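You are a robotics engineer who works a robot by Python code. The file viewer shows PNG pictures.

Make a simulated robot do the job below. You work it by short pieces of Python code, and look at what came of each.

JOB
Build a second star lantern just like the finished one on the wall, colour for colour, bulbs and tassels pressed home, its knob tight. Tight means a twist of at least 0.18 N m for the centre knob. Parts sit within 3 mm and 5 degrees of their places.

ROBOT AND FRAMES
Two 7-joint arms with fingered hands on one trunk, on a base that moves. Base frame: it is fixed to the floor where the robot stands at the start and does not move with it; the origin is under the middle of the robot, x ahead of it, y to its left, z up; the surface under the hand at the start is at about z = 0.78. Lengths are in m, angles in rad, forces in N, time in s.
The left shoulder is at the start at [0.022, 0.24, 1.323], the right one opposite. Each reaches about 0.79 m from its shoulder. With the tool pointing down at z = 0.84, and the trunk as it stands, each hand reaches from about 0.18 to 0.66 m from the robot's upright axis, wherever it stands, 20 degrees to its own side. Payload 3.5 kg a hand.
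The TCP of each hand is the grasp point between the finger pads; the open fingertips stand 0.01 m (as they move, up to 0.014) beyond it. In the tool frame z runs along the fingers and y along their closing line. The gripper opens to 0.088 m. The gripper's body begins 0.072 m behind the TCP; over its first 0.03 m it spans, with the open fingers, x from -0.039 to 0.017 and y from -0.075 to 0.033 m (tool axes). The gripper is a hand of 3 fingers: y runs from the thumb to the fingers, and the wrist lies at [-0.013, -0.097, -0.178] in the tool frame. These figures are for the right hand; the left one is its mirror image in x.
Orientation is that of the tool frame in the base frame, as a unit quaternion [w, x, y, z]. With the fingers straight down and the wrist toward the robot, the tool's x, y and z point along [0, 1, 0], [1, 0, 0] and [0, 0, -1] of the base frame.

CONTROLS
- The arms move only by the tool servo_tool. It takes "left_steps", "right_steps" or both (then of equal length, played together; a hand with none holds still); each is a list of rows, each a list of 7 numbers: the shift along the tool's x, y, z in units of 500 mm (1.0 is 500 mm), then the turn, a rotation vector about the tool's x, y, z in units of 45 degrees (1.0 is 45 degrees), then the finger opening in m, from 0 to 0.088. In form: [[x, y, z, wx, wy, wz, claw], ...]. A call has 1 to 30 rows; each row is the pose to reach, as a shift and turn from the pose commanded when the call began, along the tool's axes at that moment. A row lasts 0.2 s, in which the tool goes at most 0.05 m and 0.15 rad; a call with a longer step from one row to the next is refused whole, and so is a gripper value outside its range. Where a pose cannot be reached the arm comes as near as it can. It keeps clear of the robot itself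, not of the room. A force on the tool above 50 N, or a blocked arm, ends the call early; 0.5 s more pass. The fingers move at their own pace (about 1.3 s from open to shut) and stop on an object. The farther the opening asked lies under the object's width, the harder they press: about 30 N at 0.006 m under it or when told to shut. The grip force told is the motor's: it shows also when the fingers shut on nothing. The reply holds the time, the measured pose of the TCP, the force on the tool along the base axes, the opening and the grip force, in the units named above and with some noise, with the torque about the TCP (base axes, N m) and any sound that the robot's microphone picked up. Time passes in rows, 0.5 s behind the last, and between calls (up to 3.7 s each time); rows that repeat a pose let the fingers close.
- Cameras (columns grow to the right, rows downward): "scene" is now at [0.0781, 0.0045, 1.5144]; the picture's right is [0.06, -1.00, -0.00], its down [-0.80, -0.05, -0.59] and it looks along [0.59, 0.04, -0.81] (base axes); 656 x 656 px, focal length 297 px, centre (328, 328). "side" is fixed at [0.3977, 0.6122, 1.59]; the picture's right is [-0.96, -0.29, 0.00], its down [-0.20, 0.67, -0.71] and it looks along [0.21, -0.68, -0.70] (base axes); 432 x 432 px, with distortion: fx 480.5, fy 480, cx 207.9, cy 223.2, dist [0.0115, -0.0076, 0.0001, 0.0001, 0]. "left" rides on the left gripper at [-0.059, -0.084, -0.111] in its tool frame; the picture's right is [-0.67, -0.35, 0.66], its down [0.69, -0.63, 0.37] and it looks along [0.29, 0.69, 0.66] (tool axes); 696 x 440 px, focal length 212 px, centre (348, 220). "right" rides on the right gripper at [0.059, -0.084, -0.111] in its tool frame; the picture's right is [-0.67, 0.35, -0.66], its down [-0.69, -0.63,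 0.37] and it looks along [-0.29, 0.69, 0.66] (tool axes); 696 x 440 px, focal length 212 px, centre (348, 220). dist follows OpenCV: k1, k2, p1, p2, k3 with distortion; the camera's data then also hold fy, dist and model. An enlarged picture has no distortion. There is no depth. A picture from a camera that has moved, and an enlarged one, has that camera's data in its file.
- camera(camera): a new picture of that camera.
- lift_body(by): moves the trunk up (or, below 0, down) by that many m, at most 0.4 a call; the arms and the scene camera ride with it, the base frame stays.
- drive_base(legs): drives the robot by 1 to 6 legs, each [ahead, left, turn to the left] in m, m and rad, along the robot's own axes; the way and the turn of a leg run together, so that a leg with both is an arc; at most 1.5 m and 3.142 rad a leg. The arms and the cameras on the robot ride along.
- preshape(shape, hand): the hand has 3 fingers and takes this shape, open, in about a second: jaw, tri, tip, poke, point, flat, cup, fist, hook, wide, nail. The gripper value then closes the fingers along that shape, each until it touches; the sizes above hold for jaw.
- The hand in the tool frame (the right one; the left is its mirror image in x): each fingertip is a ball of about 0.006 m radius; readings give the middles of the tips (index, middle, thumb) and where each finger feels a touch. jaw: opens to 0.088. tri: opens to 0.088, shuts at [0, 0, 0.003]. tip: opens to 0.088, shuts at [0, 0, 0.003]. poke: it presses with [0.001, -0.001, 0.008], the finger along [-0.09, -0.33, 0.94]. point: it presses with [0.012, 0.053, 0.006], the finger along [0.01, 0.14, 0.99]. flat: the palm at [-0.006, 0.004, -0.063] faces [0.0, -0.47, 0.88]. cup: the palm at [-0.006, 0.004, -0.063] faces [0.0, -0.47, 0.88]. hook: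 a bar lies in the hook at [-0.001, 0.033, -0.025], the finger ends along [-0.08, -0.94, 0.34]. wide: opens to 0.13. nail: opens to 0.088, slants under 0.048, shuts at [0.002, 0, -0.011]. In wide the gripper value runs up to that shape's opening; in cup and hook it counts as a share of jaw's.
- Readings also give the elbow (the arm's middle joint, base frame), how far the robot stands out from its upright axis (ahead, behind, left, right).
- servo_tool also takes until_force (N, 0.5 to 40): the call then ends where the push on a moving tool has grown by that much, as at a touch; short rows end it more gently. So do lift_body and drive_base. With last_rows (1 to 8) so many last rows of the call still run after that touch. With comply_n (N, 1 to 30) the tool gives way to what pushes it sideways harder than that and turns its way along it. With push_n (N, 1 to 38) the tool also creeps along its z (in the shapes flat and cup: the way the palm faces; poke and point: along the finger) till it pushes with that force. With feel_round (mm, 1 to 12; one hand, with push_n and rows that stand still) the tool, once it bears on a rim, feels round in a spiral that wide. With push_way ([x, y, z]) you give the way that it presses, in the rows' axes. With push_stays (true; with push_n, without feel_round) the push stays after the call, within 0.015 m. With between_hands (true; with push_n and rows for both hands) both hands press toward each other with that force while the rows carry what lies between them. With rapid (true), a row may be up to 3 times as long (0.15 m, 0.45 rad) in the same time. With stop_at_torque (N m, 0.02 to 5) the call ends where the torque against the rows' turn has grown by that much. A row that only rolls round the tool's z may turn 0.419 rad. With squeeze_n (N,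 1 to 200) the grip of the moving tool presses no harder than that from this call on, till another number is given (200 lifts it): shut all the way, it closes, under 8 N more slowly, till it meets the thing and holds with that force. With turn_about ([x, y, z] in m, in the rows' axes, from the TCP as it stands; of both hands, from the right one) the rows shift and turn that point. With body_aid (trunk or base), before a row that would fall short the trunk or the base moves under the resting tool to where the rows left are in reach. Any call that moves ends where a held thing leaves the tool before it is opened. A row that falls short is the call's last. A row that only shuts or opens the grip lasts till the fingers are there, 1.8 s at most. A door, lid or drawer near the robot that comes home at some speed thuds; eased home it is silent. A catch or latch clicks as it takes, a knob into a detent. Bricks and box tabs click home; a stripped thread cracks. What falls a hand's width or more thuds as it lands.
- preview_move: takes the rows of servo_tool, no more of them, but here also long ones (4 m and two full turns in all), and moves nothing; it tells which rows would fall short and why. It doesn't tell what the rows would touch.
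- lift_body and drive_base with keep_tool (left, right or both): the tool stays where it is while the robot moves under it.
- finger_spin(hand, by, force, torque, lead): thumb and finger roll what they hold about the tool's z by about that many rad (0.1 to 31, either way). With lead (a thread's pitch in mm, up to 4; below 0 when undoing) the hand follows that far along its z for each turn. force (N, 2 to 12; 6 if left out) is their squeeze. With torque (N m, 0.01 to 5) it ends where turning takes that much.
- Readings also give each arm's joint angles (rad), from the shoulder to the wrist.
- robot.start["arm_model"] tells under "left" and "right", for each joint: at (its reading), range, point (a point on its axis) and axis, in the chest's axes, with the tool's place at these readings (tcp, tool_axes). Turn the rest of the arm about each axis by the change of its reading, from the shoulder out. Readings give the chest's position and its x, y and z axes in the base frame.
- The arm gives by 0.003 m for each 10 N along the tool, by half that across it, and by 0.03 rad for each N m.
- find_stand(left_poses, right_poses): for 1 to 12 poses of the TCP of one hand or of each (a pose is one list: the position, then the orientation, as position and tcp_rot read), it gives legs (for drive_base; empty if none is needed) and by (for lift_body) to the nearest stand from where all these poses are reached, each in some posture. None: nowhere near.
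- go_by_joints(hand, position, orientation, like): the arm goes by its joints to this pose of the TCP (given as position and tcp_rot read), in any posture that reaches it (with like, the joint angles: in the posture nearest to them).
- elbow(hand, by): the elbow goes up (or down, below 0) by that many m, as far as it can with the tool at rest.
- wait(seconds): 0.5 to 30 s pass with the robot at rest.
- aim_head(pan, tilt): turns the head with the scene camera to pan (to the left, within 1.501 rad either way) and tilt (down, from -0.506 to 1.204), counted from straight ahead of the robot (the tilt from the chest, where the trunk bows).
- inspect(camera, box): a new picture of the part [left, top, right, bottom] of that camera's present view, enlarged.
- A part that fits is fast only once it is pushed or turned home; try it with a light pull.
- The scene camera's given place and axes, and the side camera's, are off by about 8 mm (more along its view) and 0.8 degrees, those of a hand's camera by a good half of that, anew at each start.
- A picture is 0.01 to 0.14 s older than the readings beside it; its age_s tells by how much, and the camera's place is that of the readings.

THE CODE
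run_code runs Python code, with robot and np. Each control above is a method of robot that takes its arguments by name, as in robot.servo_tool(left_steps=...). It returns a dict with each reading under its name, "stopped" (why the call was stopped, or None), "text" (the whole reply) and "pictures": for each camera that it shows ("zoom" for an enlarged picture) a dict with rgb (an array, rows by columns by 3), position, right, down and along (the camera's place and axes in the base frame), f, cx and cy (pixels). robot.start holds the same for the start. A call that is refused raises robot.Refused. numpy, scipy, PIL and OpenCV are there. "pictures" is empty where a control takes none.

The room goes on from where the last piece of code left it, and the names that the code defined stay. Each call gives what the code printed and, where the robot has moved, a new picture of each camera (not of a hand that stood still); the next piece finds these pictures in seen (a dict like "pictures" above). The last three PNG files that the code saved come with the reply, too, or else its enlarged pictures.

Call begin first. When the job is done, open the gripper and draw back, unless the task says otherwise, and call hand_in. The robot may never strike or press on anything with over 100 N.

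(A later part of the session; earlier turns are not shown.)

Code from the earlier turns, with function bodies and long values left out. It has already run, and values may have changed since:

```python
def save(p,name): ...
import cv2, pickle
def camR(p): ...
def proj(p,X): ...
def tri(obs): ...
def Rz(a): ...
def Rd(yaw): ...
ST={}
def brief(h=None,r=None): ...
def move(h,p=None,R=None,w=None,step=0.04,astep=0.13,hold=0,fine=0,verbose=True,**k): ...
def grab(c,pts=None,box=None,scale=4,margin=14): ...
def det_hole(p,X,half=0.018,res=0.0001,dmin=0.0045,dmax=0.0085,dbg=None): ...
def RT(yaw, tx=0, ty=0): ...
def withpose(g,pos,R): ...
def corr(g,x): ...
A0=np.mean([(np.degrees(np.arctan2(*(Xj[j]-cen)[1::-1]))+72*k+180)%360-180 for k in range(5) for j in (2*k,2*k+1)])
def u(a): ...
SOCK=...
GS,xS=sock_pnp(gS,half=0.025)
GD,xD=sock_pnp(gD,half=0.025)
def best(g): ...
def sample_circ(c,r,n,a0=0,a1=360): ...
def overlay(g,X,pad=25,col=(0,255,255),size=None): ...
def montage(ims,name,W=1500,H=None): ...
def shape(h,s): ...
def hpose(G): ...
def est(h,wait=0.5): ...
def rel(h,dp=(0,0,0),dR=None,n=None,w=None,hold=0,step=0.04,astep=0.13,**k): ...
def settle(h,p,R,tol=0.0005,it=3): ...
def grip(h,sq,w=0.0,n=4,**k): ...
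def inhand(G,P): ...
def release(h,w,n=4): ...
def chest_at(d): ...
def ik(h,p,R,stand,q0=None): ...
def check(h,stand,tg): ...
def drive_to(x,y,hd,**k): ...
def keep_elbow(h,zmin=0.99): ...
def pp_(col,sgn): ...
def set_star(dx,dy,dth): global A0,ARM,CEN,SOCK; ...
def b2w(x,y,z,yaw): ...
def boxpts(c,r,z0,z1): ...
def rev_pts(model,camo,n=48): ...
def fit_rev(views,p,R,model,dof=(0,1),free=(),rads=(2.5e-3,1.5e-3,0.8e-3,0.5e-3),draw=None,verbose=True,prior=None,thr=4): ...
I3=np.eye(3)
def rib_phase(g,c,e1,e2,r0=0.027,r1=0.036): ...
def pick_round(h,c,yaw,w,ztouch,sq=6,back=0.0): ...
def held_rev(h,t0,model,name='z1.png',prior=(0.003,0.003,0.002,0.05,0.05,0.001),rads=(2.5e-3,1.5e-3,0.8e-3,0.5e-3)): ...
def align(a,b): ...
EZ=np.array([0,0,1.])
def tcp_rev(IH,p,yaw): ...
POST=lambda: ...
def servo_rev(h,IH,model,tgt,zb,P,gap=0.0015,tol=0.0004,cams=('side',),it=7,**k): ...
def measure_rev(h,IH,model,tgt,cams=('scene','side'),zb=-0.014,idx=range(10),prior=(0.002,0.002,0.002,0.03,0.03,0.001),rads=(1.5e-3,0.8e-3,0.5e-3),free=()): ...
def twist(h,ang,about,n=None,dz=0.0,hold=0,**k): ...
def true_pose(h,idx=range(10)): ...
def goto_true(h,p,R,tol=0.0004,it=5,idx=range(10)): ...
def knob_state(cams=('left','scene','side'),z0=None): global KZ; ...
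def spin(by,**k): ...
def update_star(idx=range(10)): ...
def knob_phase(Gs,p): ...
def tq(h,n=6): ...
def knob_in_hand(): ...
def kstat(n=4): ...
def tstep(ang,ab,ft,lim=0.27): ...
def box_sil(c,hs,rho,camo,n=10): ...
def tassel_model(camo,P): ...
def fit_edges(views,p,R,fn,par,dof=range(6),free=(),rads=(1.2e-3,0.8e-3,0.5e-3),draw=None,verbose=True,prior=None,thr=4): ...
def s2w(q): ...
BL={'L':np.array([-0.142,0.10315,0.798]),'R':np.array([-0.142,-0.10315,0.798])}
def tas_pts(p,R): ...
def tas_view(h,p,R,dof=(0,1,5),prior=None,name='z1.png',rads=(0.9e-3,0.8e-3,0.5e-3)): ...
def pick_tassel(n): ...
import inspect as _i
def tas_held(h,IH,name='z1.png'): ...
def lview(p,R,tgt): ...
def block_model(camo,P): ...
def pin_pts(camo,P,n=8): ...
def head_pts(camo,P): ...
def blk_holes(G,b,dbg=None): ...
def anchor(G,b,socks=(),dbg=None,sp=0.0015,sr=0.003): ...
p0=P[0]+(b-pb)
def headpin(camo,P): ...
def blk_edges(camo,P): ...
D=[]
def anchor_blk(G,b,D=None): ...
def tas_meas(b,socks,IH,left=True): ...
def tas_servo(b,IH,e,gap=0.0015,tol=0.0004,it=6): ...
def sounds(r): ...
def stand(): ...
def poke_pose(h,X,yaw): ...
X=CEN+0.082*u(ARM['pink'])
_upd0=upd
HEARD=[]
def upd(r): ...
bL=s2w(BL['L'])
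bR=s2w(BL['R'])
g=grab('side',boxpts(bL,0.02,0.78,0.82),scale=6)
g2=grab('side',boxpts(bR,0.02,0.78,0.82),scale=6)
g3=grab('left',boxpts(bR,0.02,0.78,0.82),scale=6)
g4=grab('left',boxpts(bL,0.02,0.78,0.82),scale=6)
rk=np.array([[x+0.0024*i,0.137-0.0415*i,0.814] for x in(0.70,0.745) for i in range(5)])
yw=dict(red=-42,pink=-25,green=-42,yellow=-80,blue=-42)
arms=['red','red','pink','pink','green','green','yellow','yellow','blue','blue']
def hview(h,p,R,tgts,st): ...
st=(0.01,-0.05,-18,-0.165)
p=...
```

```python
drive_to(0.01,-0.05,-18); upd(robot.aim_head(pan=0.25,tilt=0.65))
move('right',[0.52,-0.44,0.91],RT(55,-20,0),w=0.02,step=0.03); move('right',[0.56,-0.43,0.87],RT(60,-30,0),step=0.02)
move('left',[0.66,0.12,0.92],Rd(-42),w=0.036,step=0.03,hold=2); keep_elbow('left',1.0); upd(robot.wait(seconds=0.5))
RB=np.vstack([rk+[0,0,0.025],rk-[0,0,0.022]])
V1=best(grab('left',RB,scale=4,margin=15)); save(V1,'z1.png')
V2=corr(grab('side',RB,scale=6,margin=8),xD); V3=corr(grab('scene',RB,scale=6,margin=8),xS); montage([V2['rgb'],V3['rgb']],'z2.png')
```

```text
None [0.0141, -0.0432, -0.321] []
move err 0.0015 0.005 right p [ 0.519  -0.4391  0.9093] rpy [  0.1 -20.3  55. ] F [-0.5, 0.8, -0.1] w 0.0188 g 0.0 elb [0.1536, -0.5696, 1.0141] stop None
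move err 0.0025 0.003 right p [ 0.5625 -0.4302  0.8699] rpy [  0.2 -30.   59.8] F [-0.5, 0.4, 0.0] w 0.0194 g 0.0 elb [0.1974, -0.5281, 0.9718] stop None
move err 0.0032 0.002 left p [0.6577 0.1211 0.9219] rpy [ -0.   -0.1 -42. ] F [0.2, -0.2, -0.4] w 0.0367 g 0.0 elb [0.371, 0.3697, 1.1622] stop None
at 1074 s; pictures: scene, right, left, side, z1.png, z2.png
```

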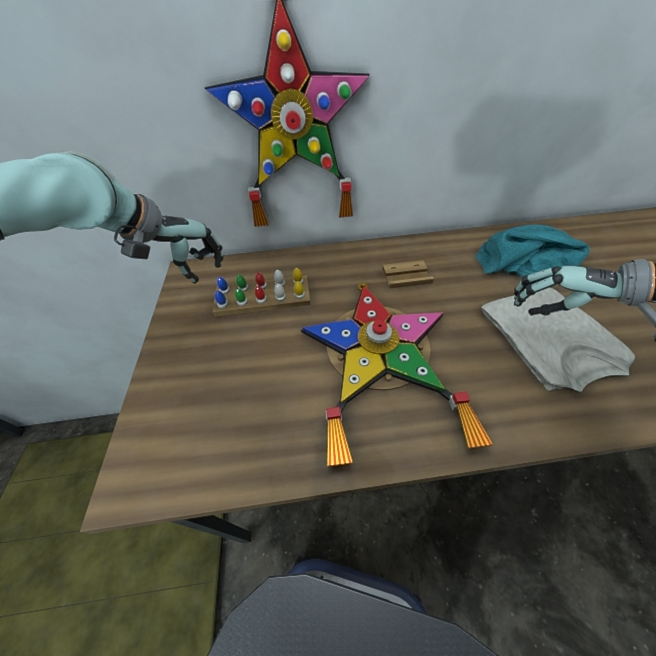

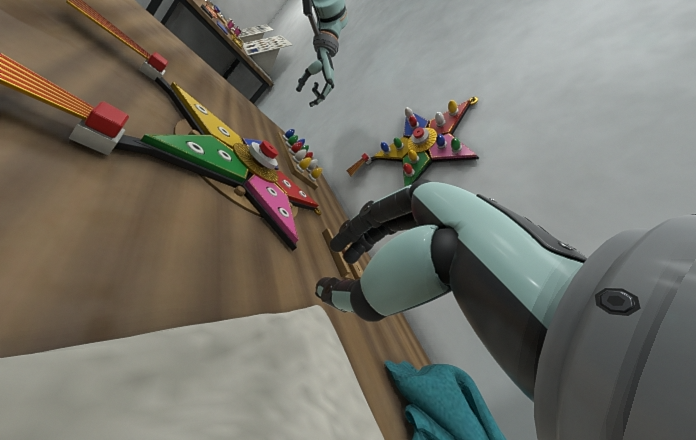

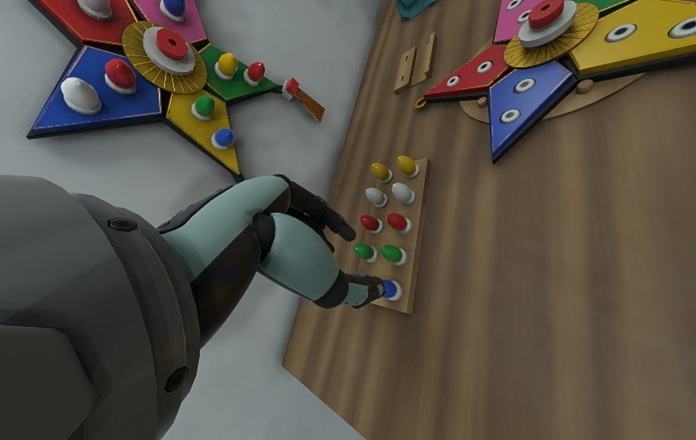

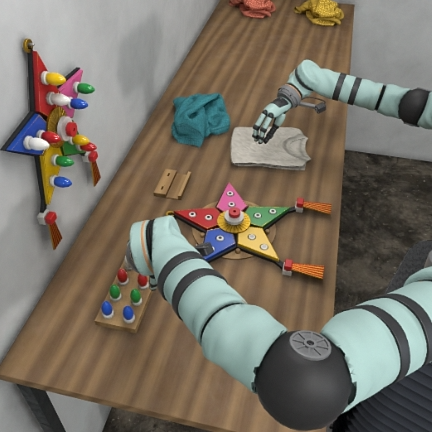

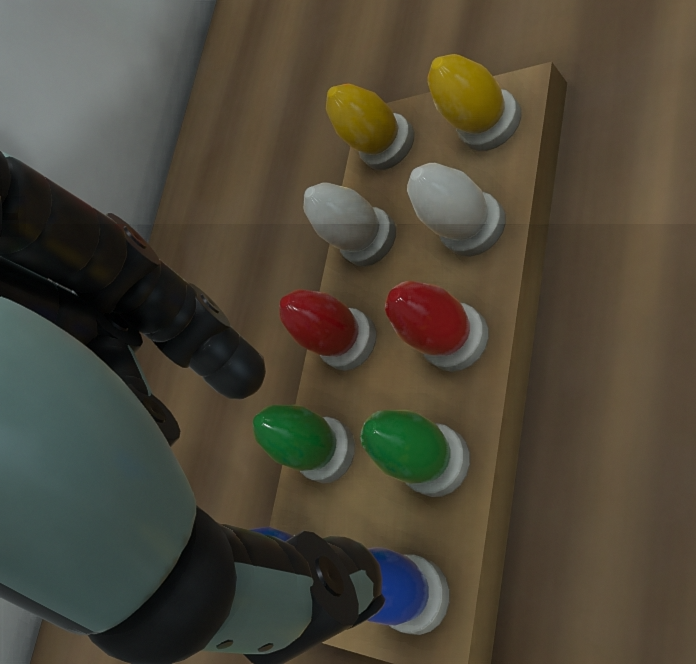

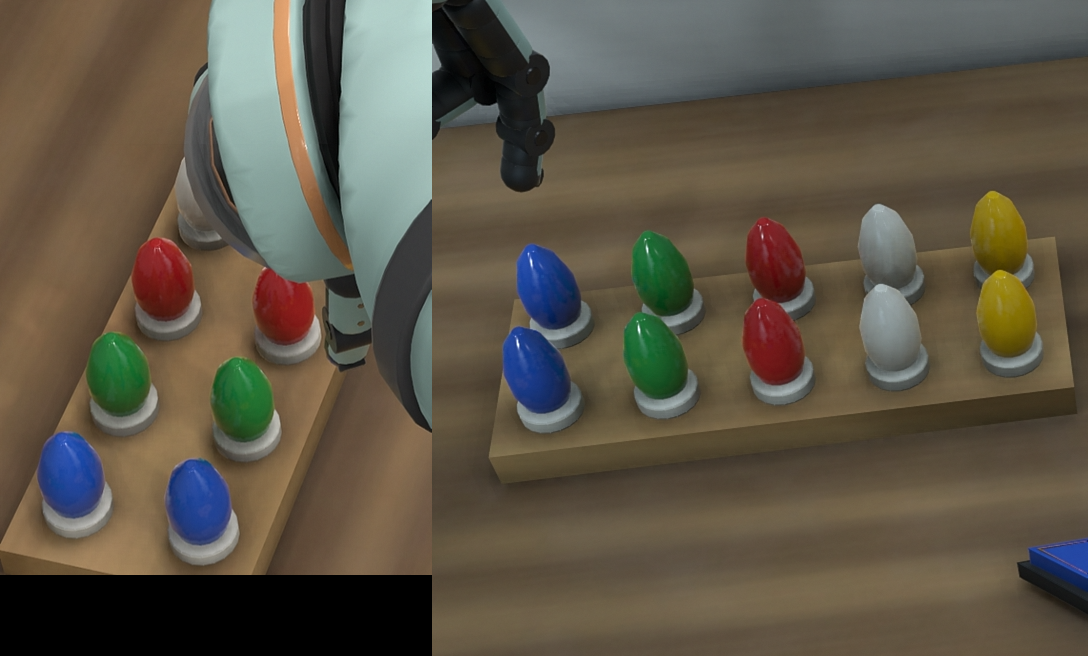

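```python
def glass_sil(camo,P,al=np.radians(np.r_[np.linspace(-35,70,22),np.linspace(110,215,22)])):
    c=np.array([0,0,P['zc']]); X=np.tile(c,(len(al),1))
    for it in range(3):
        v=camo-X; v/=np.linalg.norm(v,axis=1)[:,None]; s=np.cross(EZ,v); s/=np.linalg.norm(s,axis=1)[:,None]; up=np.cross(v,s)
        n=np.cos(al)[:,None]*s+np.sin(al)[:,None]*up; b_=np.where(n[:,2]>0,P['b2'],P['b1']); A=np.c_[np.full(len(al),P['a']),np.full(len(al),P['a']),b_]
        X=c+A**2*n/np.linalg.norm(A*n,axis=1)[:,None]
    return X,np.cross(n,v)
def collar_sil(camo,P):
    az=np.arctan2(camo[1],camo[0]); X=[];T=[]
    for z,an in((0.0004,np.radians(np.linspace(-80,80,22))),(P['hc']-0.0004,np.radians(np.r_[np.linspace(-115,-95,3),np.linspace(95,115,3)]))):
        a=az+an; X+=[np.c_[P['rc']*np.cos(a),P['rc']*np.sin(a),np.full(len(a),z)]]; T+=[np.c_[-np.sin(a),np.cos(a),0*a]]
    return np.vstack(X),np.vstack(T)
def bulb_model(camo,P):
    a=glass_sil(camo,P); c=collar_sil(camo,P); return np.vstack([a[0],c[0]]),np.vstack([a[1],c[1]])
BP=dict(a=0.010,zc=0.017,b1=0.016,b2=0.023,rc=0.011,hc=0.004)
# near green bulb: tip picked in the three views
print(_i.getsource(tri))
X=tri([V1,V2,V3],[(366,433),(234,360),(640-432,314)]); print(X)
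```

```text
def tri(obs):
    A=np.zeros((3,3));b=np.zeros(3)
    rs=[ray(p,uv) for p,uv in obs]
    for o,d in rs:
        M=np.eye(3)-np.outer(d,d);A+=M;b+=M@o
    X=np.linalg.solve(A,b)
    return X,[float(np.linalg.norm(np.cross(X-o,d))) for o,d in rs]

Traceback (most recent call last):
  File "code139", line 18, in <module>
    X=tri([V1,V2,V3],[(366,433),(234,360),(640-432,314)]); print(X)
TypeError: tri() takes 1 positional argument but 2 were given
at 1074 s; pictures: none, as the robot has not moved
```

```python
X,er=tri(list(zip([V1,V2,V3],[(366,433),(234,360),(640-432,314)]))); print(X,er)
D=[]; p0=np.r_[X[:2],0.794]
p,R,_=fit_edges([V1,V2,V3],p0,I3,bulb_model,BP,dof=(0,1),rads=(2.5e-3,1.5e-3))
p,R,BP1=fit_edges([V1,V2,V3],p,I3,bulb_model,BP,dof=(0,1,2),free=('a','zc','b1','b2','rc'),rads=(1.5e-3,1e-3,0.6e-3),draw=D)
montage(D,'z1.png',H=450)
```

```text
Traceback (most recent call last):
  File "code140", line 1, in <module>
    X,er=tri(list(zip([V1,V2,V3],[(366,433),(234,360),(640-432,314)]))); print(X,er)
         ~~~^^^^^^^^^^^^^^^^^^^^^^^^^^^^^^^^^^^^^^^^^^^^^^^^^^^^^^^^^^^
  File "code4", line 27, in tri
    rs=[ray(p,uv) for p,uv in obs]
        ~~~^^^^^^
TypeError: 'numpy.ndarray' object is not callable
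at 1074 s; pictures: none, as the robot has not moved
```

```python
def ray(p,uv):
    d=camR(p)@np.array([(uv[0]-p['cx'])/p['f'],(uv[1]-p['cy'])/p.get('fy',p['f']),1.0]); return np.array(p['position'],float),d/np.linalg.norm(d)
X,er=tri(list(zip([V1,V2,V3],[(366,433),(234,360),(640-432,314)]))); print(X,er)
D=[]; p0=np.r_[X[:2],0.794]
p,R,_=fit_edges([V1,V2,V3],p0,I3,bulb_model,BP,dof=(0,1),rads=(2.5e-3,1.5e-3))
p,R,BP1=fit_edges([V1,V2,V3],p,I3,bulb_model,BP,dof=(0,1,2),free=('a','zc','b1','b2','rc'),rads=(1.5e-3,1e-3,0.6e-3),draw=D)
montage(D,'z1.png',H=450)
```

```text
[0.7033 0.0957 0.8342] [0.0009827545508306668, 0.0005478386272145567, 0.0005187859218167864]
p [0.7022 0.0954 0.794 ] rpy [0. 0. 0.] n 210 med 0.249 inl 105 {}
p [0.7026 0.0953 0.7941] rpy [0. 0. 0.] n 210 med 0.161 inl 141 {'a': 10.16, 'zc': 16.03, 'b1': 14.86, 'b2': 22.98, 'rc': 11.38}
at 1074 s; pictures: z1.png
```

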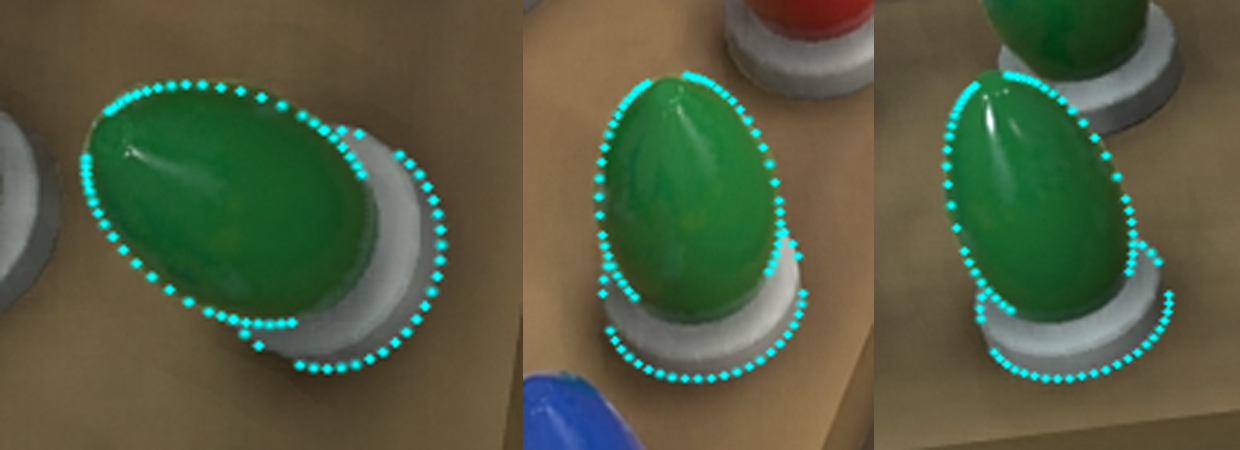

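```python
BP=dict(BP1,rc=0.011)
ex=u(3.3); ey=-u(93.3); p00=np.array([0.7026,0.0953,0.794])-0.042*ey
COL=['blue','green','red','white','yellow']; RACK={}; D=[]
for j in range(2):
    for i in range(5):
        q=p00+0.042*i*ey+0.042*j*ex
        vs=[V3]+([V1] if i>0 else [])+([V2] if i<2 else [])
        q2,_,_=fit_edges(vs,q,I3,bulb_model,BP,dof=(0,1),rads=(3e-3,1.5e-3,0.8e-3),verbose=True); RACK[COL[i],j]=q2; print('   ',COL[i],j,((q2-q)*1000).round(1))
X=np.vstack([bulb_model(V3['position']-q,BP)[0]+q for q in RACK.values()]); montage([overlay(V3,X)],'z1.png',H=600)
```

```text
p [0.6999 0.1375 0.794 ] rpy [0. 0. 0.] n 137 med 0.228 inl 75 {}
    blue 0 [-0.3  0.3  0. ]
p [0.7025 0.0954 0.794 ] rpy [0. 0. 0.] n 201 med 0.204 inl 119 {}
    green 0 [-0.1  0.1  0. ]
p [0.7048 0.0534 0.794 ] rpy [0. 0. 0.] n 134 med 0.207 inl 75 {}
    red 0 [-0.2 -0.   0. ]
p [0.7077 0.0113 0.794 ] rpy [0. 0. 0.] n 105 med 0.276 inl 49 {}
    white 0 [ 0.2 -0.1  0. ]
p [ 0.7097 -0.031   0.794 ] rpy [0. 0. 0.] n 111 med 0.259 inl 53 {}
    yellow 0 [-0.2 -0.5  0. ]
p [0.7443 0.14   0.794 ] rpy [0. 0. 0.] n 123 med 0.253 inl 59 {}
    blue 1 [2.2 0.4 0. ]
p [0.7465 0.0978 0.794 ] rpy [0. 0. 0.] n 190 med 0.211 inl 104 {}
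    green 1 [2.  0.1 0. ]
p [0.7489 0.0558 0.794 ] rpy [0. 0. 0.] n 128 med 0.227 inl 70 {}
    red 1 [1.9 0.  0. ]
p [0.7513 0.0134 0.794 ] rpy [0. 0. 0.] n 99 med 0.271 inl 45 {}
    white 1 [ 2.  -0.5  0. ]
p [ 0.7539 -0.0283  0.794 ] rpy [0. 0. 0.] n 104 med 0.246 inl 52 {}
    yellow 1 [ 2.1 -0.2  0. ]
at 1074 s; pictures: z1.png
```

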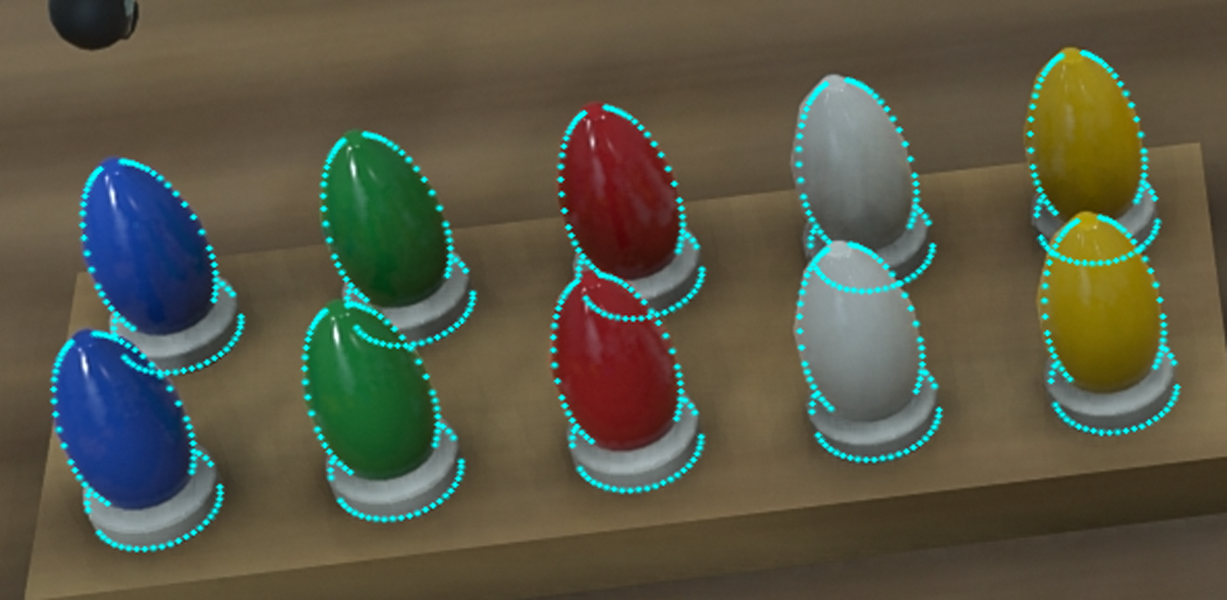

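```python
def bulb_view(h,p,R,dof=(0,1),prior=None,name='z1.png',free=(),rads=(2e-3,1e-3,0.6e-3),verbose=True):
    G=best(grab(h,boxpts(p,0.012,p[2],p[2]+0.04),scale=6,margin=4)); D=[]
    q,Rq,par=fit_edges([G],p,R,bulb_model,BP,dof=dof,free=free,rads=rads,prior=prior,draw=D,verbose=verbose); montage(D,name,H=450); return G,(q,Rq),par
c=RACK['yellow',0]; gp=c+[0,0,0.0195]; Rt=Rd(-42)
move('left',gp+[0,0,0.06],Rt,w=0.036,step=0.025); keep_elbow('left',1.0); settle('left',gp+[0,0,0.032],Rt,tol=0.0007,it=2)
upd(robot.wait(seconds=0.5)); G,P,par=bulb_view('left',c,I3,free=('a','zc','b1','b2','hc'),prior=(0.002,)*6); G0=G; print(hpose(G)[0])
r=rel('left',[0,0,-0.030],n=10,until_force=2.0); brief('left')
upd(robot.wait(seconds=0.5)); G,P,par=bulb_view('left',c,I3,name='z2.png'); print(hpose(G)[0],P[0]+[0,0,0.0195]-hpose(G)[0],ST['left_fingertips'])
```

```text
move err 0.0026 0.002 left p [ 0.712  -0.0312  0.8746] rpy [ -0.   -0.1 -42. ] F [-0.6, -0.1, 0.2] w 0.0367 g 0.1 elb [0.4642, 0.2522, 1.1311] stop None
settle left [ 0.5  0.8 -0.1] 0.0022
p [ 0.7112 -0.0309  0.794 ] rpy [0. 0. 0.] n 71 med 0.091 inl 60 {'a': 10.8, 'zc': 13.19, 'b1': 11.44, 'b2': 23.94, 'hc': 5.98}
[ 0.7093 -0.0307  0.8458]
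left p [ 0.708  -0.028   0.8149] rpy [  0.2   0.4 -41.8] F [0.2, -0.5, 0.0] w 0.0367 g 0.1 elb [0.4661, 0.2464, 1.1081] stop None
p [ 0.7088 -0.0302  0.794 ] rpy [0. 0. 0.] n 59 med 0.259 inl 27 {}
[ 0.7079 -0.0292  0.8148] [ 0.0008 -0.001  -0.0013] [[0.0, 0.0235, 0.0024], [0.0077, -0.0021, -0.0395], [0.0004, -0.0251, 0.0031]]
at 1082 s; pictures: scene, left, side, z1.png, z2.png
```

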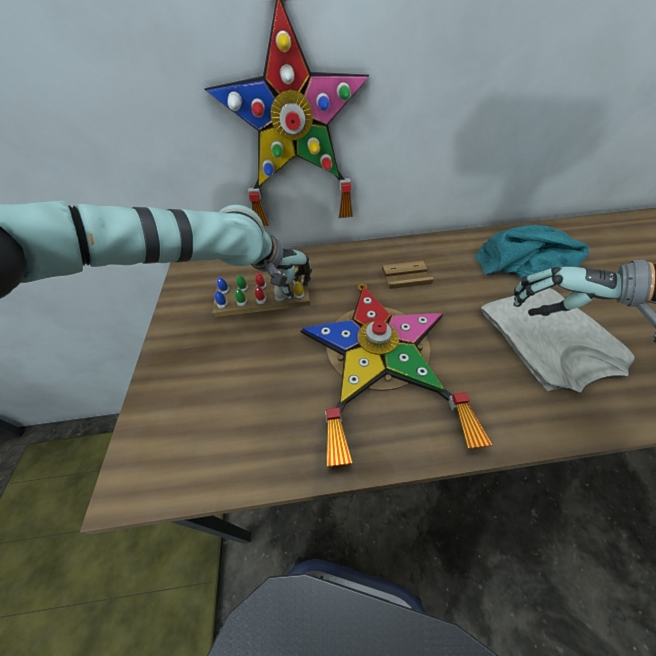

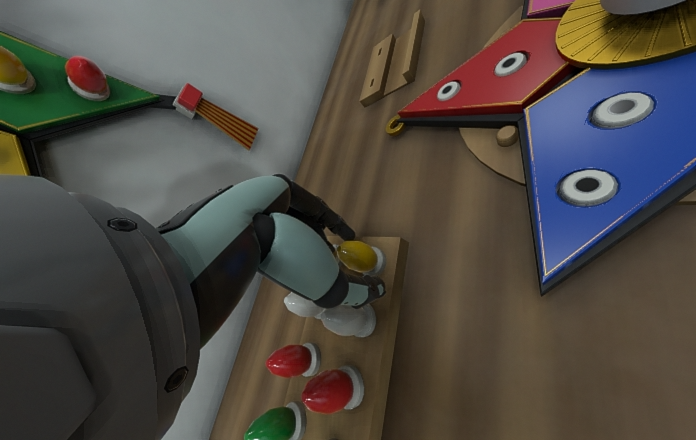

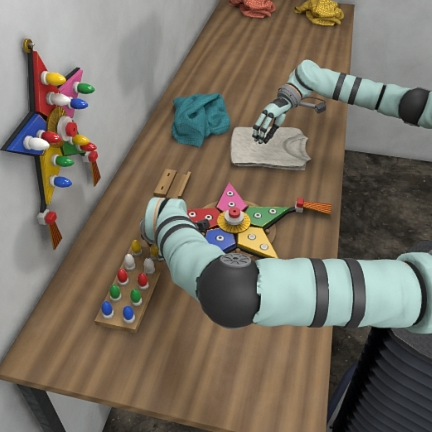

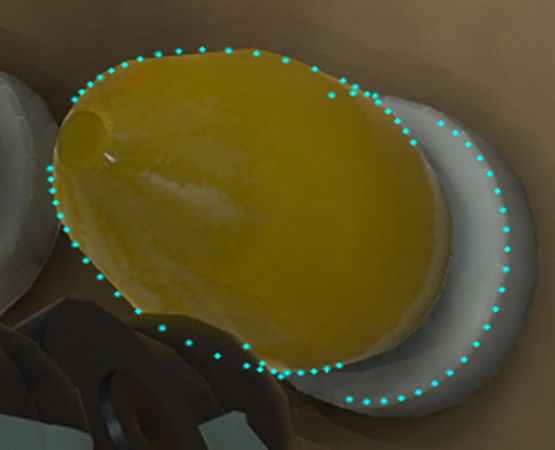

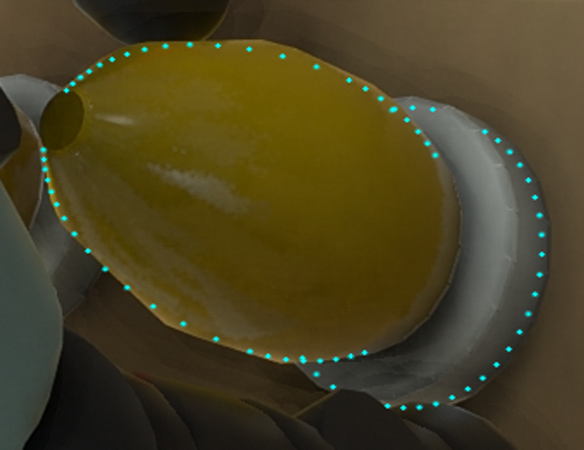

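```python
r=rel('left',[0.0006,-0.0008,-0.001],n=2); upd(robot.wait(seconds=0.5))
G,P,par=bulb_view('left',c,I3,name='z2.png'); print(hpose(G)[0],P[0]+[0,0,0.0195]-hpose(G)[0])
grip('left',8); upd(robot.wait(seconds=0.5)); print(tq('left',2)[1])
G,P,par=bulb_view('left',P[0],I3,dof=range(5),prior=(0.002,0.002,0.0005,0.03,0.03,0.01),name='z1.png'); IH=inhand(G,P); print(IH[0],IH[1][:,2])
for i in range(3):
    r=rel('left',[0,0,0.005],n=3,hold=2); brief('left'); print(ST['left_mean force'])
pe,Re=est('left'); G,P,par=bulb_view('left',pe+Re@IH[0],Re@IH[1],dof=range(5),prior=(0.002,0.002,0.001,0.05,0.05,0.01),name='z2.png'); IH=inhand(G,P); print(IH[0],IH[1][:,2],ST['left_fingertips'])
save(grab('left',boxpts(P[0],0.02,0.79,P[0][2]+0.04),scale=4),'z3.png')
```

```text
p [ 0.709  -0.0304  0.794 ] rpy [0. 0. 0.] n 57 med 0.224 inl 30 {}
[ 0.7089 -0.0308  0.8141] [ 0.0002  0.0004 -0.0006]
grip 0.0177 8.3 [[-0.0003, 0.013, 0.0027], [0.007, -0.0032, -0.0473], [0.0004, -0.0145, 0.0023]] [-0.1, -0.9, -0.2] ['left_touch: [[0.0, 0.0101, 0.0031], -, [-0.0003, -0.0113, 0.0013]]', 'stops so far: 1']
[-0.17   0.025 -0.01 ]
p [ 0.7052 -0.0296  0.7988] rpy [ 0.61 -2.87 -0.02] n 62 med 0.137 inl 49 {}
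[-0.0017 -0.0035  0.0152] [-0.0372 -0.0364 -0.9986]
left p [ 0.7085 -0.0307  0.8204] rpy [  0.2   0.4 -41.8] F [-1.1, -0.1, 0.1] w 0.0163 g 7.9 elb [0.4674, 0.2447, 1.1073] stop None
[0.05, 0.0, 0.07]
left p [ 0.7089 -0.0318  0.8262] rpy [  0.2   0.4 -41.8] F [0.1, -0.4, 0.1] w 0.0163 g 8.1 elb [0.4669, 0.246, 1.1117] stop None
[-0.39, 0.14, 0.45]
left p [ 0.7098 -0.0319  0.831 ] rpy [  0.2   0.3 -41.8] F [-0.3, -0.4, -0.7] w 0.0163 g 7.9 elb [0.4669, 0.2463, 1.1121] stop None
[0.0, -0.06, -0.52]
p [ 0.7052 -0.0302  0.8149] rpy [-0.37 -2.04  0.02] n 64 med 0.074 inl 52 {}
[-0.0021 -0.0037  0.0149] [-0.0146 -0.0373 -0.9992] [[-0.0003, 0.013, 0.0027], [0.0074, -0.0021, -0.049], [-0.0004, -0.0158, 0.0014]]
at 1090 s; pictures: scene, left, side, z1.png, z2.png, z3.png
```

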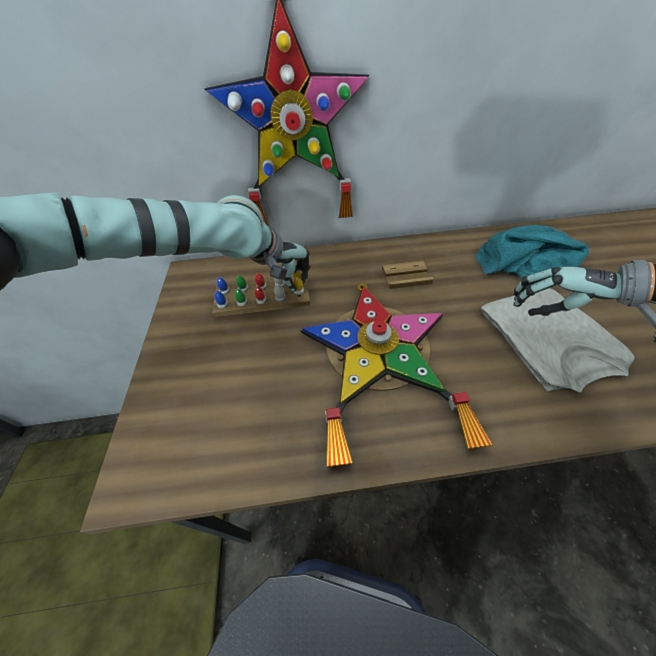

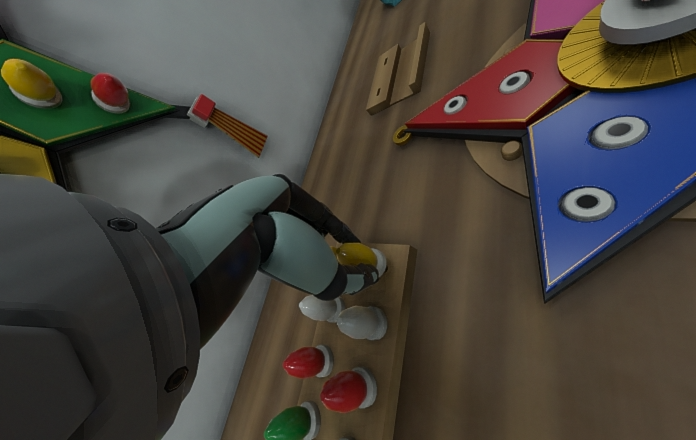

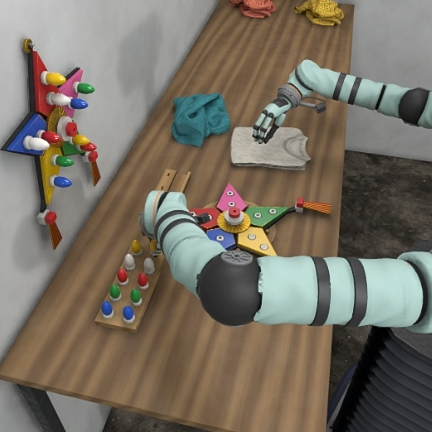

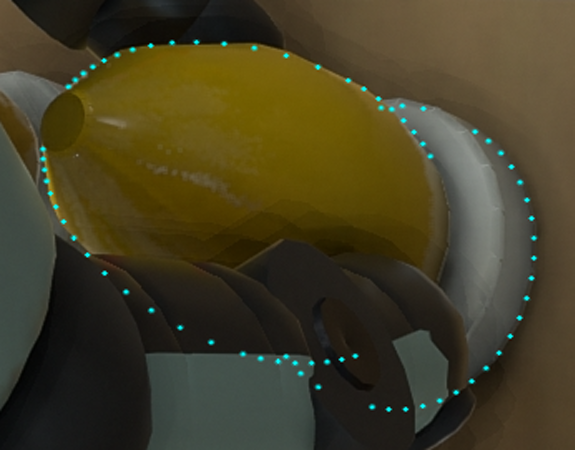

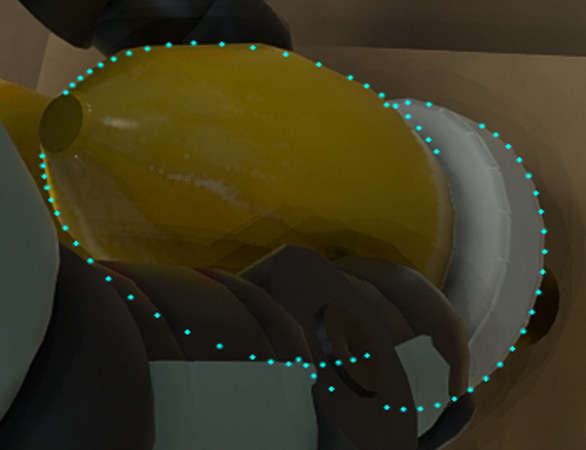

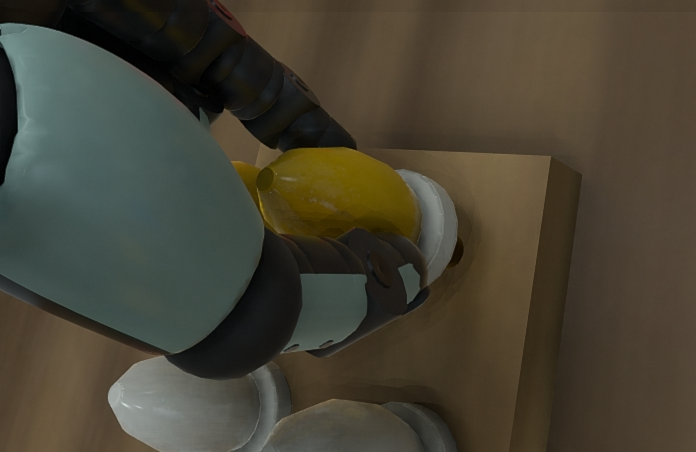

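```python
r=rel('left',[0,0,0.06],n=6); move('left',[0.57,-0.27,0.93],Rd(-42),step=0.025,hold=2); upd(robot.wait(seconds=0.5))
pe,Re=est('left'); p0=pe+Re@[0,0,0.0197]
W1=best(grab('right',boxpts(p0,0.015,p0[2]-0.018,p0[2]+0.042),scale=6,margin=3)); W2=best(grab('left',boxpts(p0,0.012,p0[2]-0.012,p0[2]+0.04),scale=6,margin=4))
W3=corr(grab('scene',boxpts(p0,0.015,p0[2]-0.018,p0[2]+0.042),scale=6,margin=3),xS)
# view on a vertical plane through the bulb's axis, facing the right camera
def side_ortho(G,p,half=0.02,z0=-0.02,z1=0.046,res=0.00007):
    v=G['position']-p; v[2]=0; v/=np.linalg.norm(v); s=np.cross(EZ,v)
    zz,ss=np.meshgrid(np.arange(z1,z0,-res),np.arange(-half,half,res),indexing='ij'); X=p+ss.reshape(-1,1)*s+zz.reshape(-1,1)*EZ
    uv=proj(G,X).reshape(*zz.shape,2).astype(np.float32)-0.5
    return cv2.remap(np.asarray(G['rgb']).astype(np.uint8),uv[...,0],uv[...,1],cv2.INTER_CUBIC)
im=side_ortho(W1,p0); im=np.clip(im.astype(float)*1.5,0,255).astype(np.uint8)
for z in range(-20,46,5): cv2.line(im,(0,int((46-z)/0.07)),(25,int((46-z)/0.07)),(0,255,255),1); cv2.putText(im,str(z),(28,int((46-z)/0.07)+4),0,0.4,(0,255,255),1)
montage([im,W2['rgb']],'z1.png'); print(W1['position'],p0)
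```

```text
move err 0.0058 0.006 left p [ 0.5655 -0.2722  0.9329] rpy [  0.    0.  -42.4] F [1.4, -0.8, -0.9] w 0.0171 g 8.2 elb [0.4651, 0.0822, 1.1849] stop None
[ 0.4509 -0.5062  0.9257] [ 0.5656 -0.2715  0.9121]
at 1097 s; pictures: scene, left, side, z1.png
```

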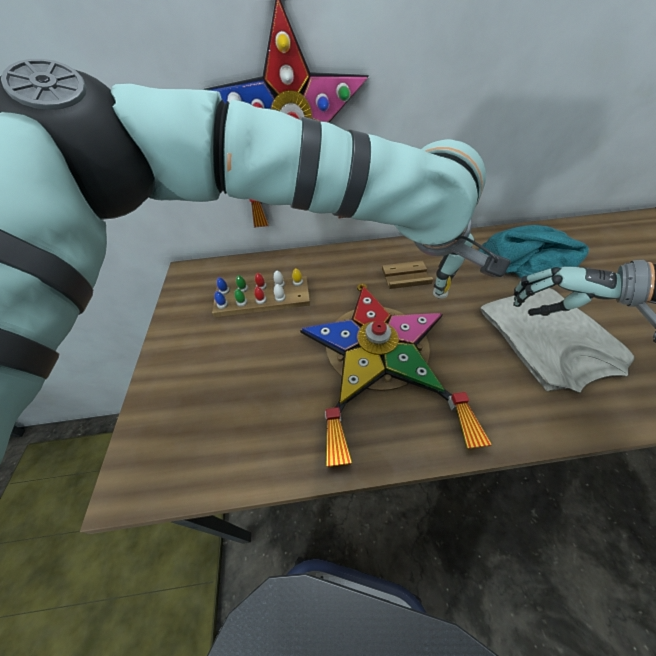

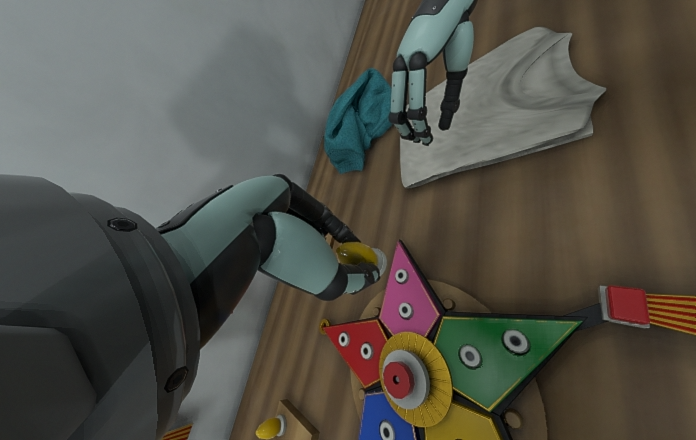

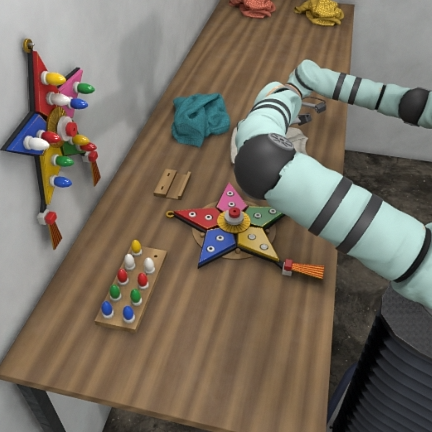

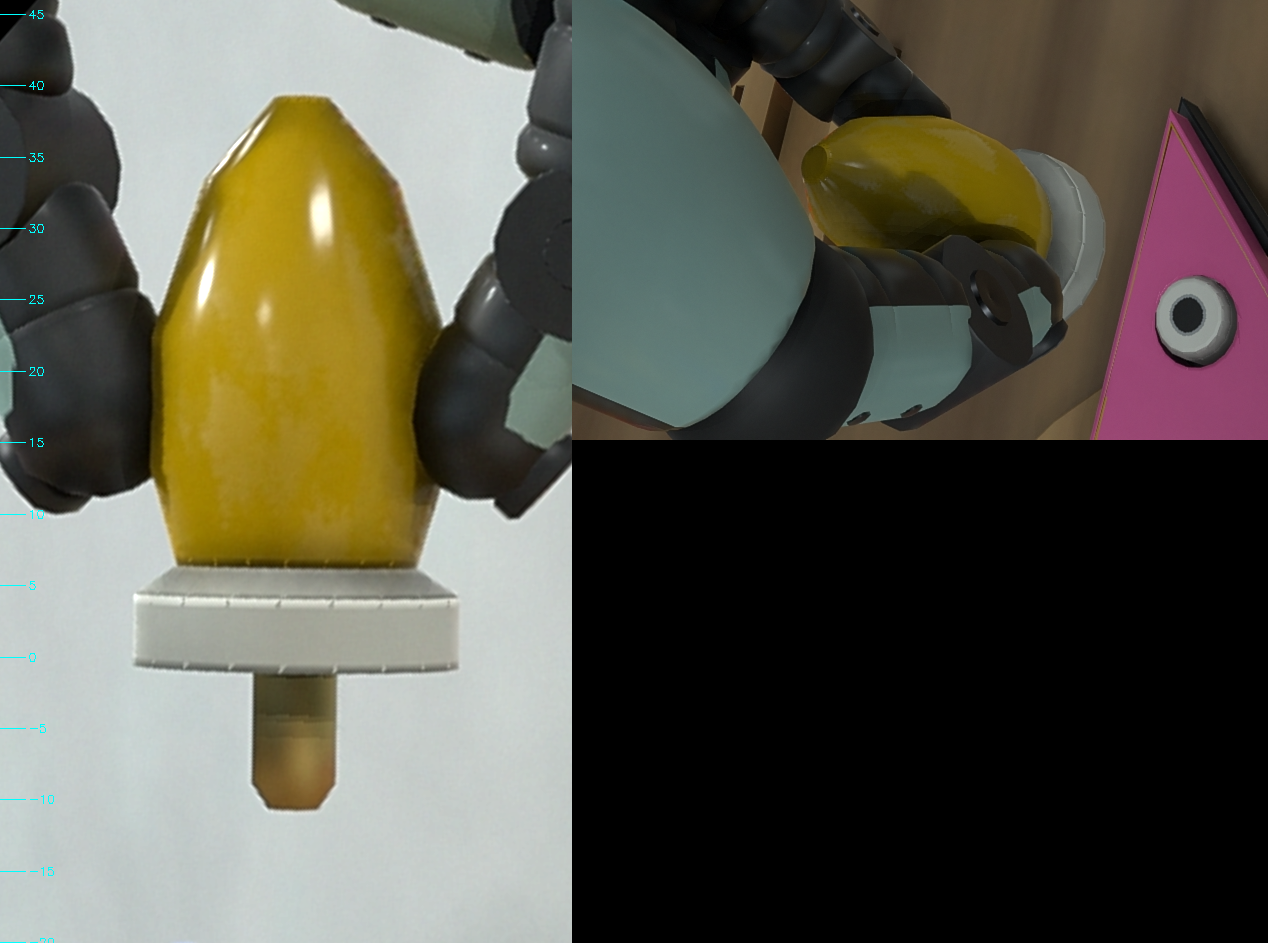

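```python
PROF=np.array([(0,-10),(1.9,-10),(3,-8.4),(3,0),(11.45,0),(11.45,5),(8.4,7),(10.35,13.9),(10.35,23.3),(6.9,34),(2.05,40),(0,40)])*1e-3
def inside_rev(X,prof):
    z=X[...,2]; rr=np.interp(z,prof[:,1]+np.arange(len(prof))*1e-7,prof[:,0],left=-1,right=-1); return np.hypot(X[...,0],X[...,1])<rr-0.00025
def rev_sil(camo,prof,creases=(),ds=0.0012):
    az=np.arctan2(camo[1],camo[0]); d=np.hypot(*camo[:2]); X=[];T=[]
    dP=np.diff(prof,axis=0); L=np.linalg.norm(dP,axis=1); N=np.c_[dP[:,1],-dP[:,0]]/L[:,None]
    for i,(nr,nz) in enumerate(N):
        if abs(nr)<1e-6: continue
        c=(prof[i,0]-nz*(camo[2]-prof[i,1])/nr)/d
        if abs(c)>=0.98: continue
        for sg in(-1,1):
            a=az+sg*np.arccos(c); n=max(2,int(L[i]/ds)); t=(np.arange(n)+.5)/n; q=prof[i]+t[:,None]*dP[i]
            X+=[np.c_[q[:,0]*np.cos(a),q[:,0]*np.sin(a),q[:,1]]]; T+=[np.tile([dP[i,0]*np.cos(a)/L[i],dP[i,0]*np.sin(a)/L[i],dP[i,1]/L[i]],(n,1))]
    for i in range(1,len(prof)-1):
        r_,z=prof[i]; n=max(14,int(2*np.pi*r_/ds)); a=(np.arange(n)+.5)/n*2*np.pi
        f0=N[i-1,0]*(d*np.cos(a)-r_)+N[i-1,1]*(camo[2]-z)>0; f1=N[i,0]*(d*np.cos(a)-r_)+N[i,1]*(camo[2]-z)>0
        convex=dP[i-1,0]*dP[i,1]-dP[i-1,1]*dP[i,0]>0
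        k=((f0!=f1)&convex)|((f0&f1)&(i in creases)); a=a[k]+az
        X+=[np.c_[r_*np.cos(a),r_*np.sin(a),np.full(len(a),z)]]; T+=[np.c_[-np.sin(a),np.cos(a),0*a]]
    X=np.vstack(X);T=np.vstack(T); v=camo-X; v/=np.linalg.norm(v,axis=1)[:,None]
    occ=inside_rev(X[:,None]+np.arange(0.001,0.05,0.0007)[None,:,None]*v[:,None],prof).any(1)
    return X[~occ],T[~occ]
def bulb_model(camo,P):
    X,T=rev_sil(camo,PROF,creases=(5,6,10)); k=X[:,2]>=P.get('zmin',-1); return X[k],T[k]
BP={}
D=[]
pr,Rr,_=fit_edges([W1],p0,I3,bulb_model,BP,dof=(0,1,2,3,4),draw=D,prior=(0.001,)*3+(0.03,)*3,rads=(1.5e-3,0.8e-3,0.5e-3))
pl_,Rl_,_=fit_edges([W2],p0,I3,bulb_model,BP,dof=(0,1,2,3,4),draw=D,prior=(0.002,)*3+(0.05,)*3,rads=(1.5e-3,0.8e-3,0.5e-3)); print(inhand(W2,(pl_,Rl_))[0])
pj,Rj,_=fit_edges([W1,W2],pl_,Rl_,bulb_model,BP,dof=(0,1,2,3,4),draw=D,prior=(0.002,)*3+(0.05,)*3,rads=(1.5e-3,0.8e-3,0.5e-3))
q,Rq,_=fit_edges([G0],c,I3,bulb_model,dict(zmin=0),dof=(0,1,2),draw=D,rads=(1.5e-3,0.8e-3,0.5e-3))
montage(D,'z1.png',H=450)
```

```text
p [ 0.5671 -0.2699  0.9114] rpy [-0.27  0.93 -0.  ] n 177 med 0.033 inl 170 {}
p [ 0.5645 -0.2715  0.9127] rpy [-0.39 -0.37 -0.  ] n 139 med 0.062 inl 121 {}
[-0.0007 -0.0008  0.0191]
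p [ 0.5651 -0.2716  0.9115] rpy [-0.19  1.1  -0.  ] n 220 med 0.061 inl 197 {}
p [ 0.7089 -0.0306  0.7945] rpy [0. 0. 0.] n 168 med 0.053 inl 158 {}
at 1097 s; pictures: z1.png
```

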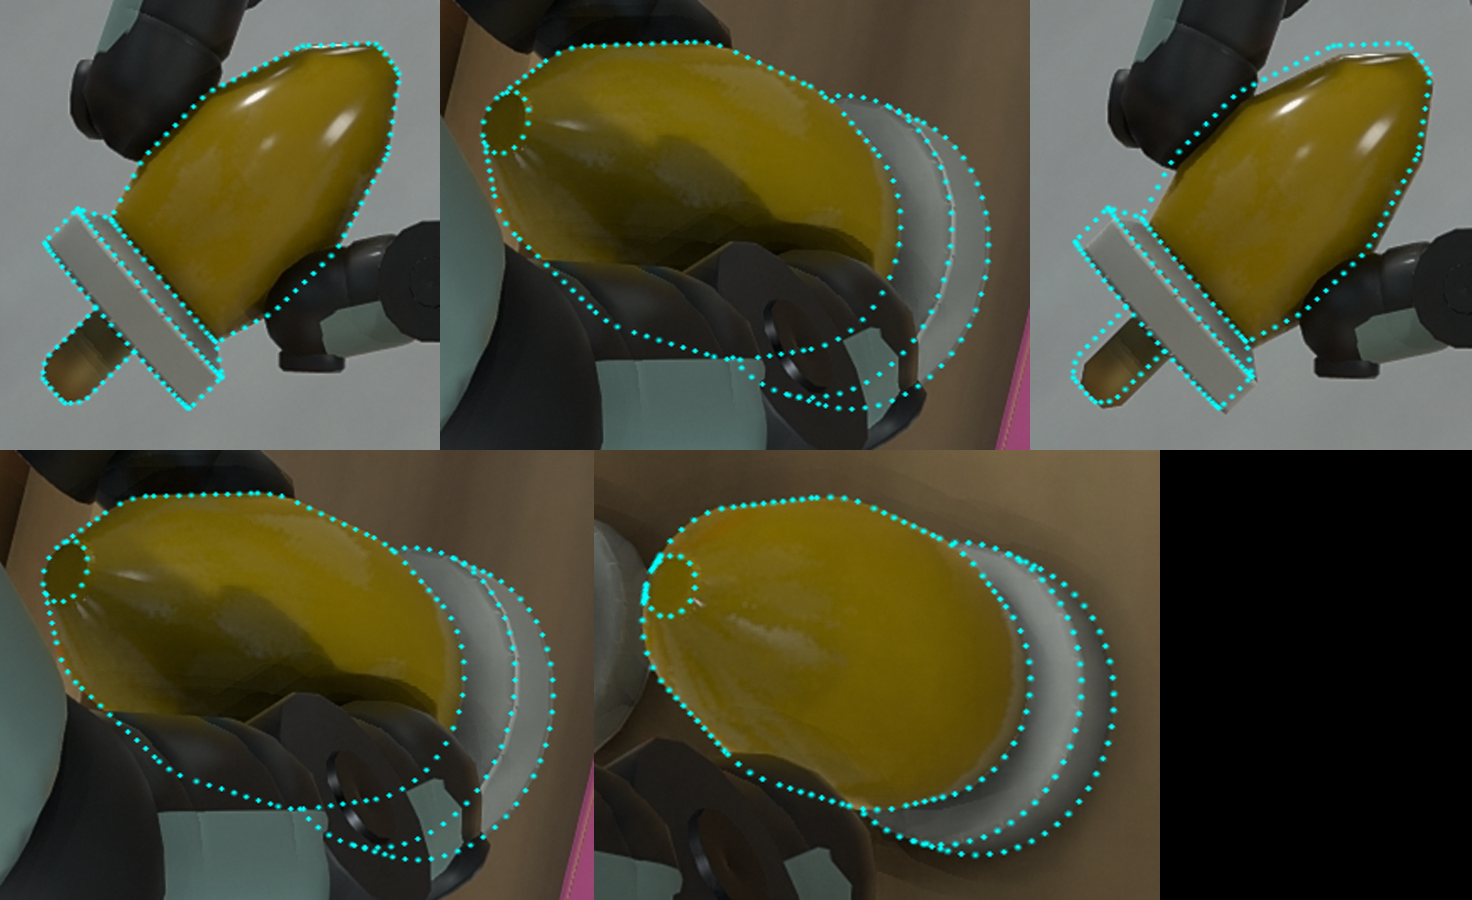

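```python
SP=dict(rh=0.0037,ro=0.0078,zo=-0.0008)
def sock_model(camo,P):
    X1,T1=sample_circ([0,0,0],P['rh'],28); az=np.arctan2(camo[1],camo[0]); a=az+np.radians(np.linspace(85,275,26))
    X=np.vstack([X1,np.c_[P['ro']*np.cos(a),P['ro']*np.sin(a),np.full(len(a),P['zo'])]]); T=np.vstack([T1,np.c_[-np.sin(a),np.cos(a),0*a]])
    if P.get('bulb') is not None:
        bp=P['bulb']; v=camo-X; v/=np.linalg.norm(v,axis=1)[:,None]; pr=PROF+[0.001,0]
        k=~inside_rev(X[:,None]-bp+np.arange(0.001,0.09,0.0007)[None,:,None]*v[:,None],pr).any(1); X,T=X[k],T[k]
    return X,T
def anchor_sock(G,s,bp=None,D=None,q0=None,rads=(2.5e-3,1.2e-3,0.6e-3)):
    if q0 is None:
        d=det_hole(G,s,half=0.014); q0=s
        if d is not None and np.linalg.norm(d[1]-s)<0.008: q0=d[1]; rads=(1.0e-3,0.6e-3)
    q,_,_=fit_edges([G],q0,I3,sock_model,dict(SP,bulb=None if bp is None else bp-q0),dof=(0,1),draw=D,rads=rads,prior=(0.002,)*6,verbose=False)
    return withpose(G,np.array(G['position'])+s-q,camR(G)),q-s
def bulb_held(IH,name='z1.png',D=None):
    pe,Re=est('left'); p=pe+Re@IH[0]; G=best(grab('left',boxpts(p,0.012,p[2],p[2]+0.04),scale=6,margin=4)); pe,Re=hpose(G); DD=[] if D is None else D
    p,R,_=fit_edges([G],pe+Re@IH[0],Re@IH[1],bulb_model,{},dof=range(5),draw=DD,prior=(0.001,0.001,0.001,0.04,0.04,0.01),rads=(2e-3,1e-3,0.5e-3),verbose=False)
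    if D is None: montage(DD,name,H=450)
    IH=inhand(G,(p,R)); return IH,G,(p,R)
IH=inhand(W2,(pl_,Rl_)); j=0; s=SOCK[j]
tp,tR=tcp_rev(IH,s+[0,0,0.025],-42)
move('left',tp+[0,0,0.05],tR,step=0.025); move('left',tp,tR,step=0.015,hold=2); 
IH,G,P=bulb_held(IH); print(IH[0],IH[1][:,2])
GL=best(grab('left',np.vstack([boxpts(s,0.012,0.80,0.803),boxpts(P[0],0.012,P[0][2],P[0][2]+0.04)]),scale=6,margin=2))
GR=best(grab('right',boxpts(s,0.014,0.80,P[0][2]+0.04),scale=6,margin=2))
D=[]
for G_ in(GL,GR):
    d=det_hole(G_,s,half=0.014); print(None if d is None else (d[1]-s,d[2]))
    fit_edges([G_],s if d is None else d[1],I3,sock_model,SP,dof=(0,1),free=('rh','ro','zo') if G_ is GL else (),draw=D,rads=(1.5e-3,0.8e-3,0.5e-3))
montage(D,'z1.png',H=350); montage([GL['rgb'],GR['rgb']],'z2.png')
```

```text
move err 0.0045 0.004 left p [ 0.6756 -0.1717  0.8958] rpy [  0.2   0.5 -41.8] F [0.5, 0.8, -0.3] w 0.0177 g 8.2 elb [0.4814, 0.1538, 1.1415] stop None
move err 0.0010 0.002 left p [ 0.6743 -0.1753  0.8462] rpy [ -0.    0.5 -41.9] F [-0.2, 0.3, 0.3] w 0.0177 g 8.1 elb [0.4846, 0.1427, 1.1189] stop None
[-0.0005 -0.001   0.019 ] [ 0.0003 -0.0005 -1.    ]
(array([-0.001 , -0.0004,  0.    ]), np.float64(0.00725065933568216))
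p [ 0.6712 -0.1759  0.802 ] rpy [0. 0. 0.] n 53 med 0.037 inl 49 {'rh': 3.55, 'ro': 8.63, 'zo': -2.14}
(array([ 0.0003, -0.001 ,  0.    ]), np.float64(0.006384073764217685))
p [ 0.6725 -0.1763  0.802 ] rpy [0. 0. 0.] n 54 med 0.113 inl 35 {}
at 1101 s; pictures: scene, left, side, z1.png, z2.png
```

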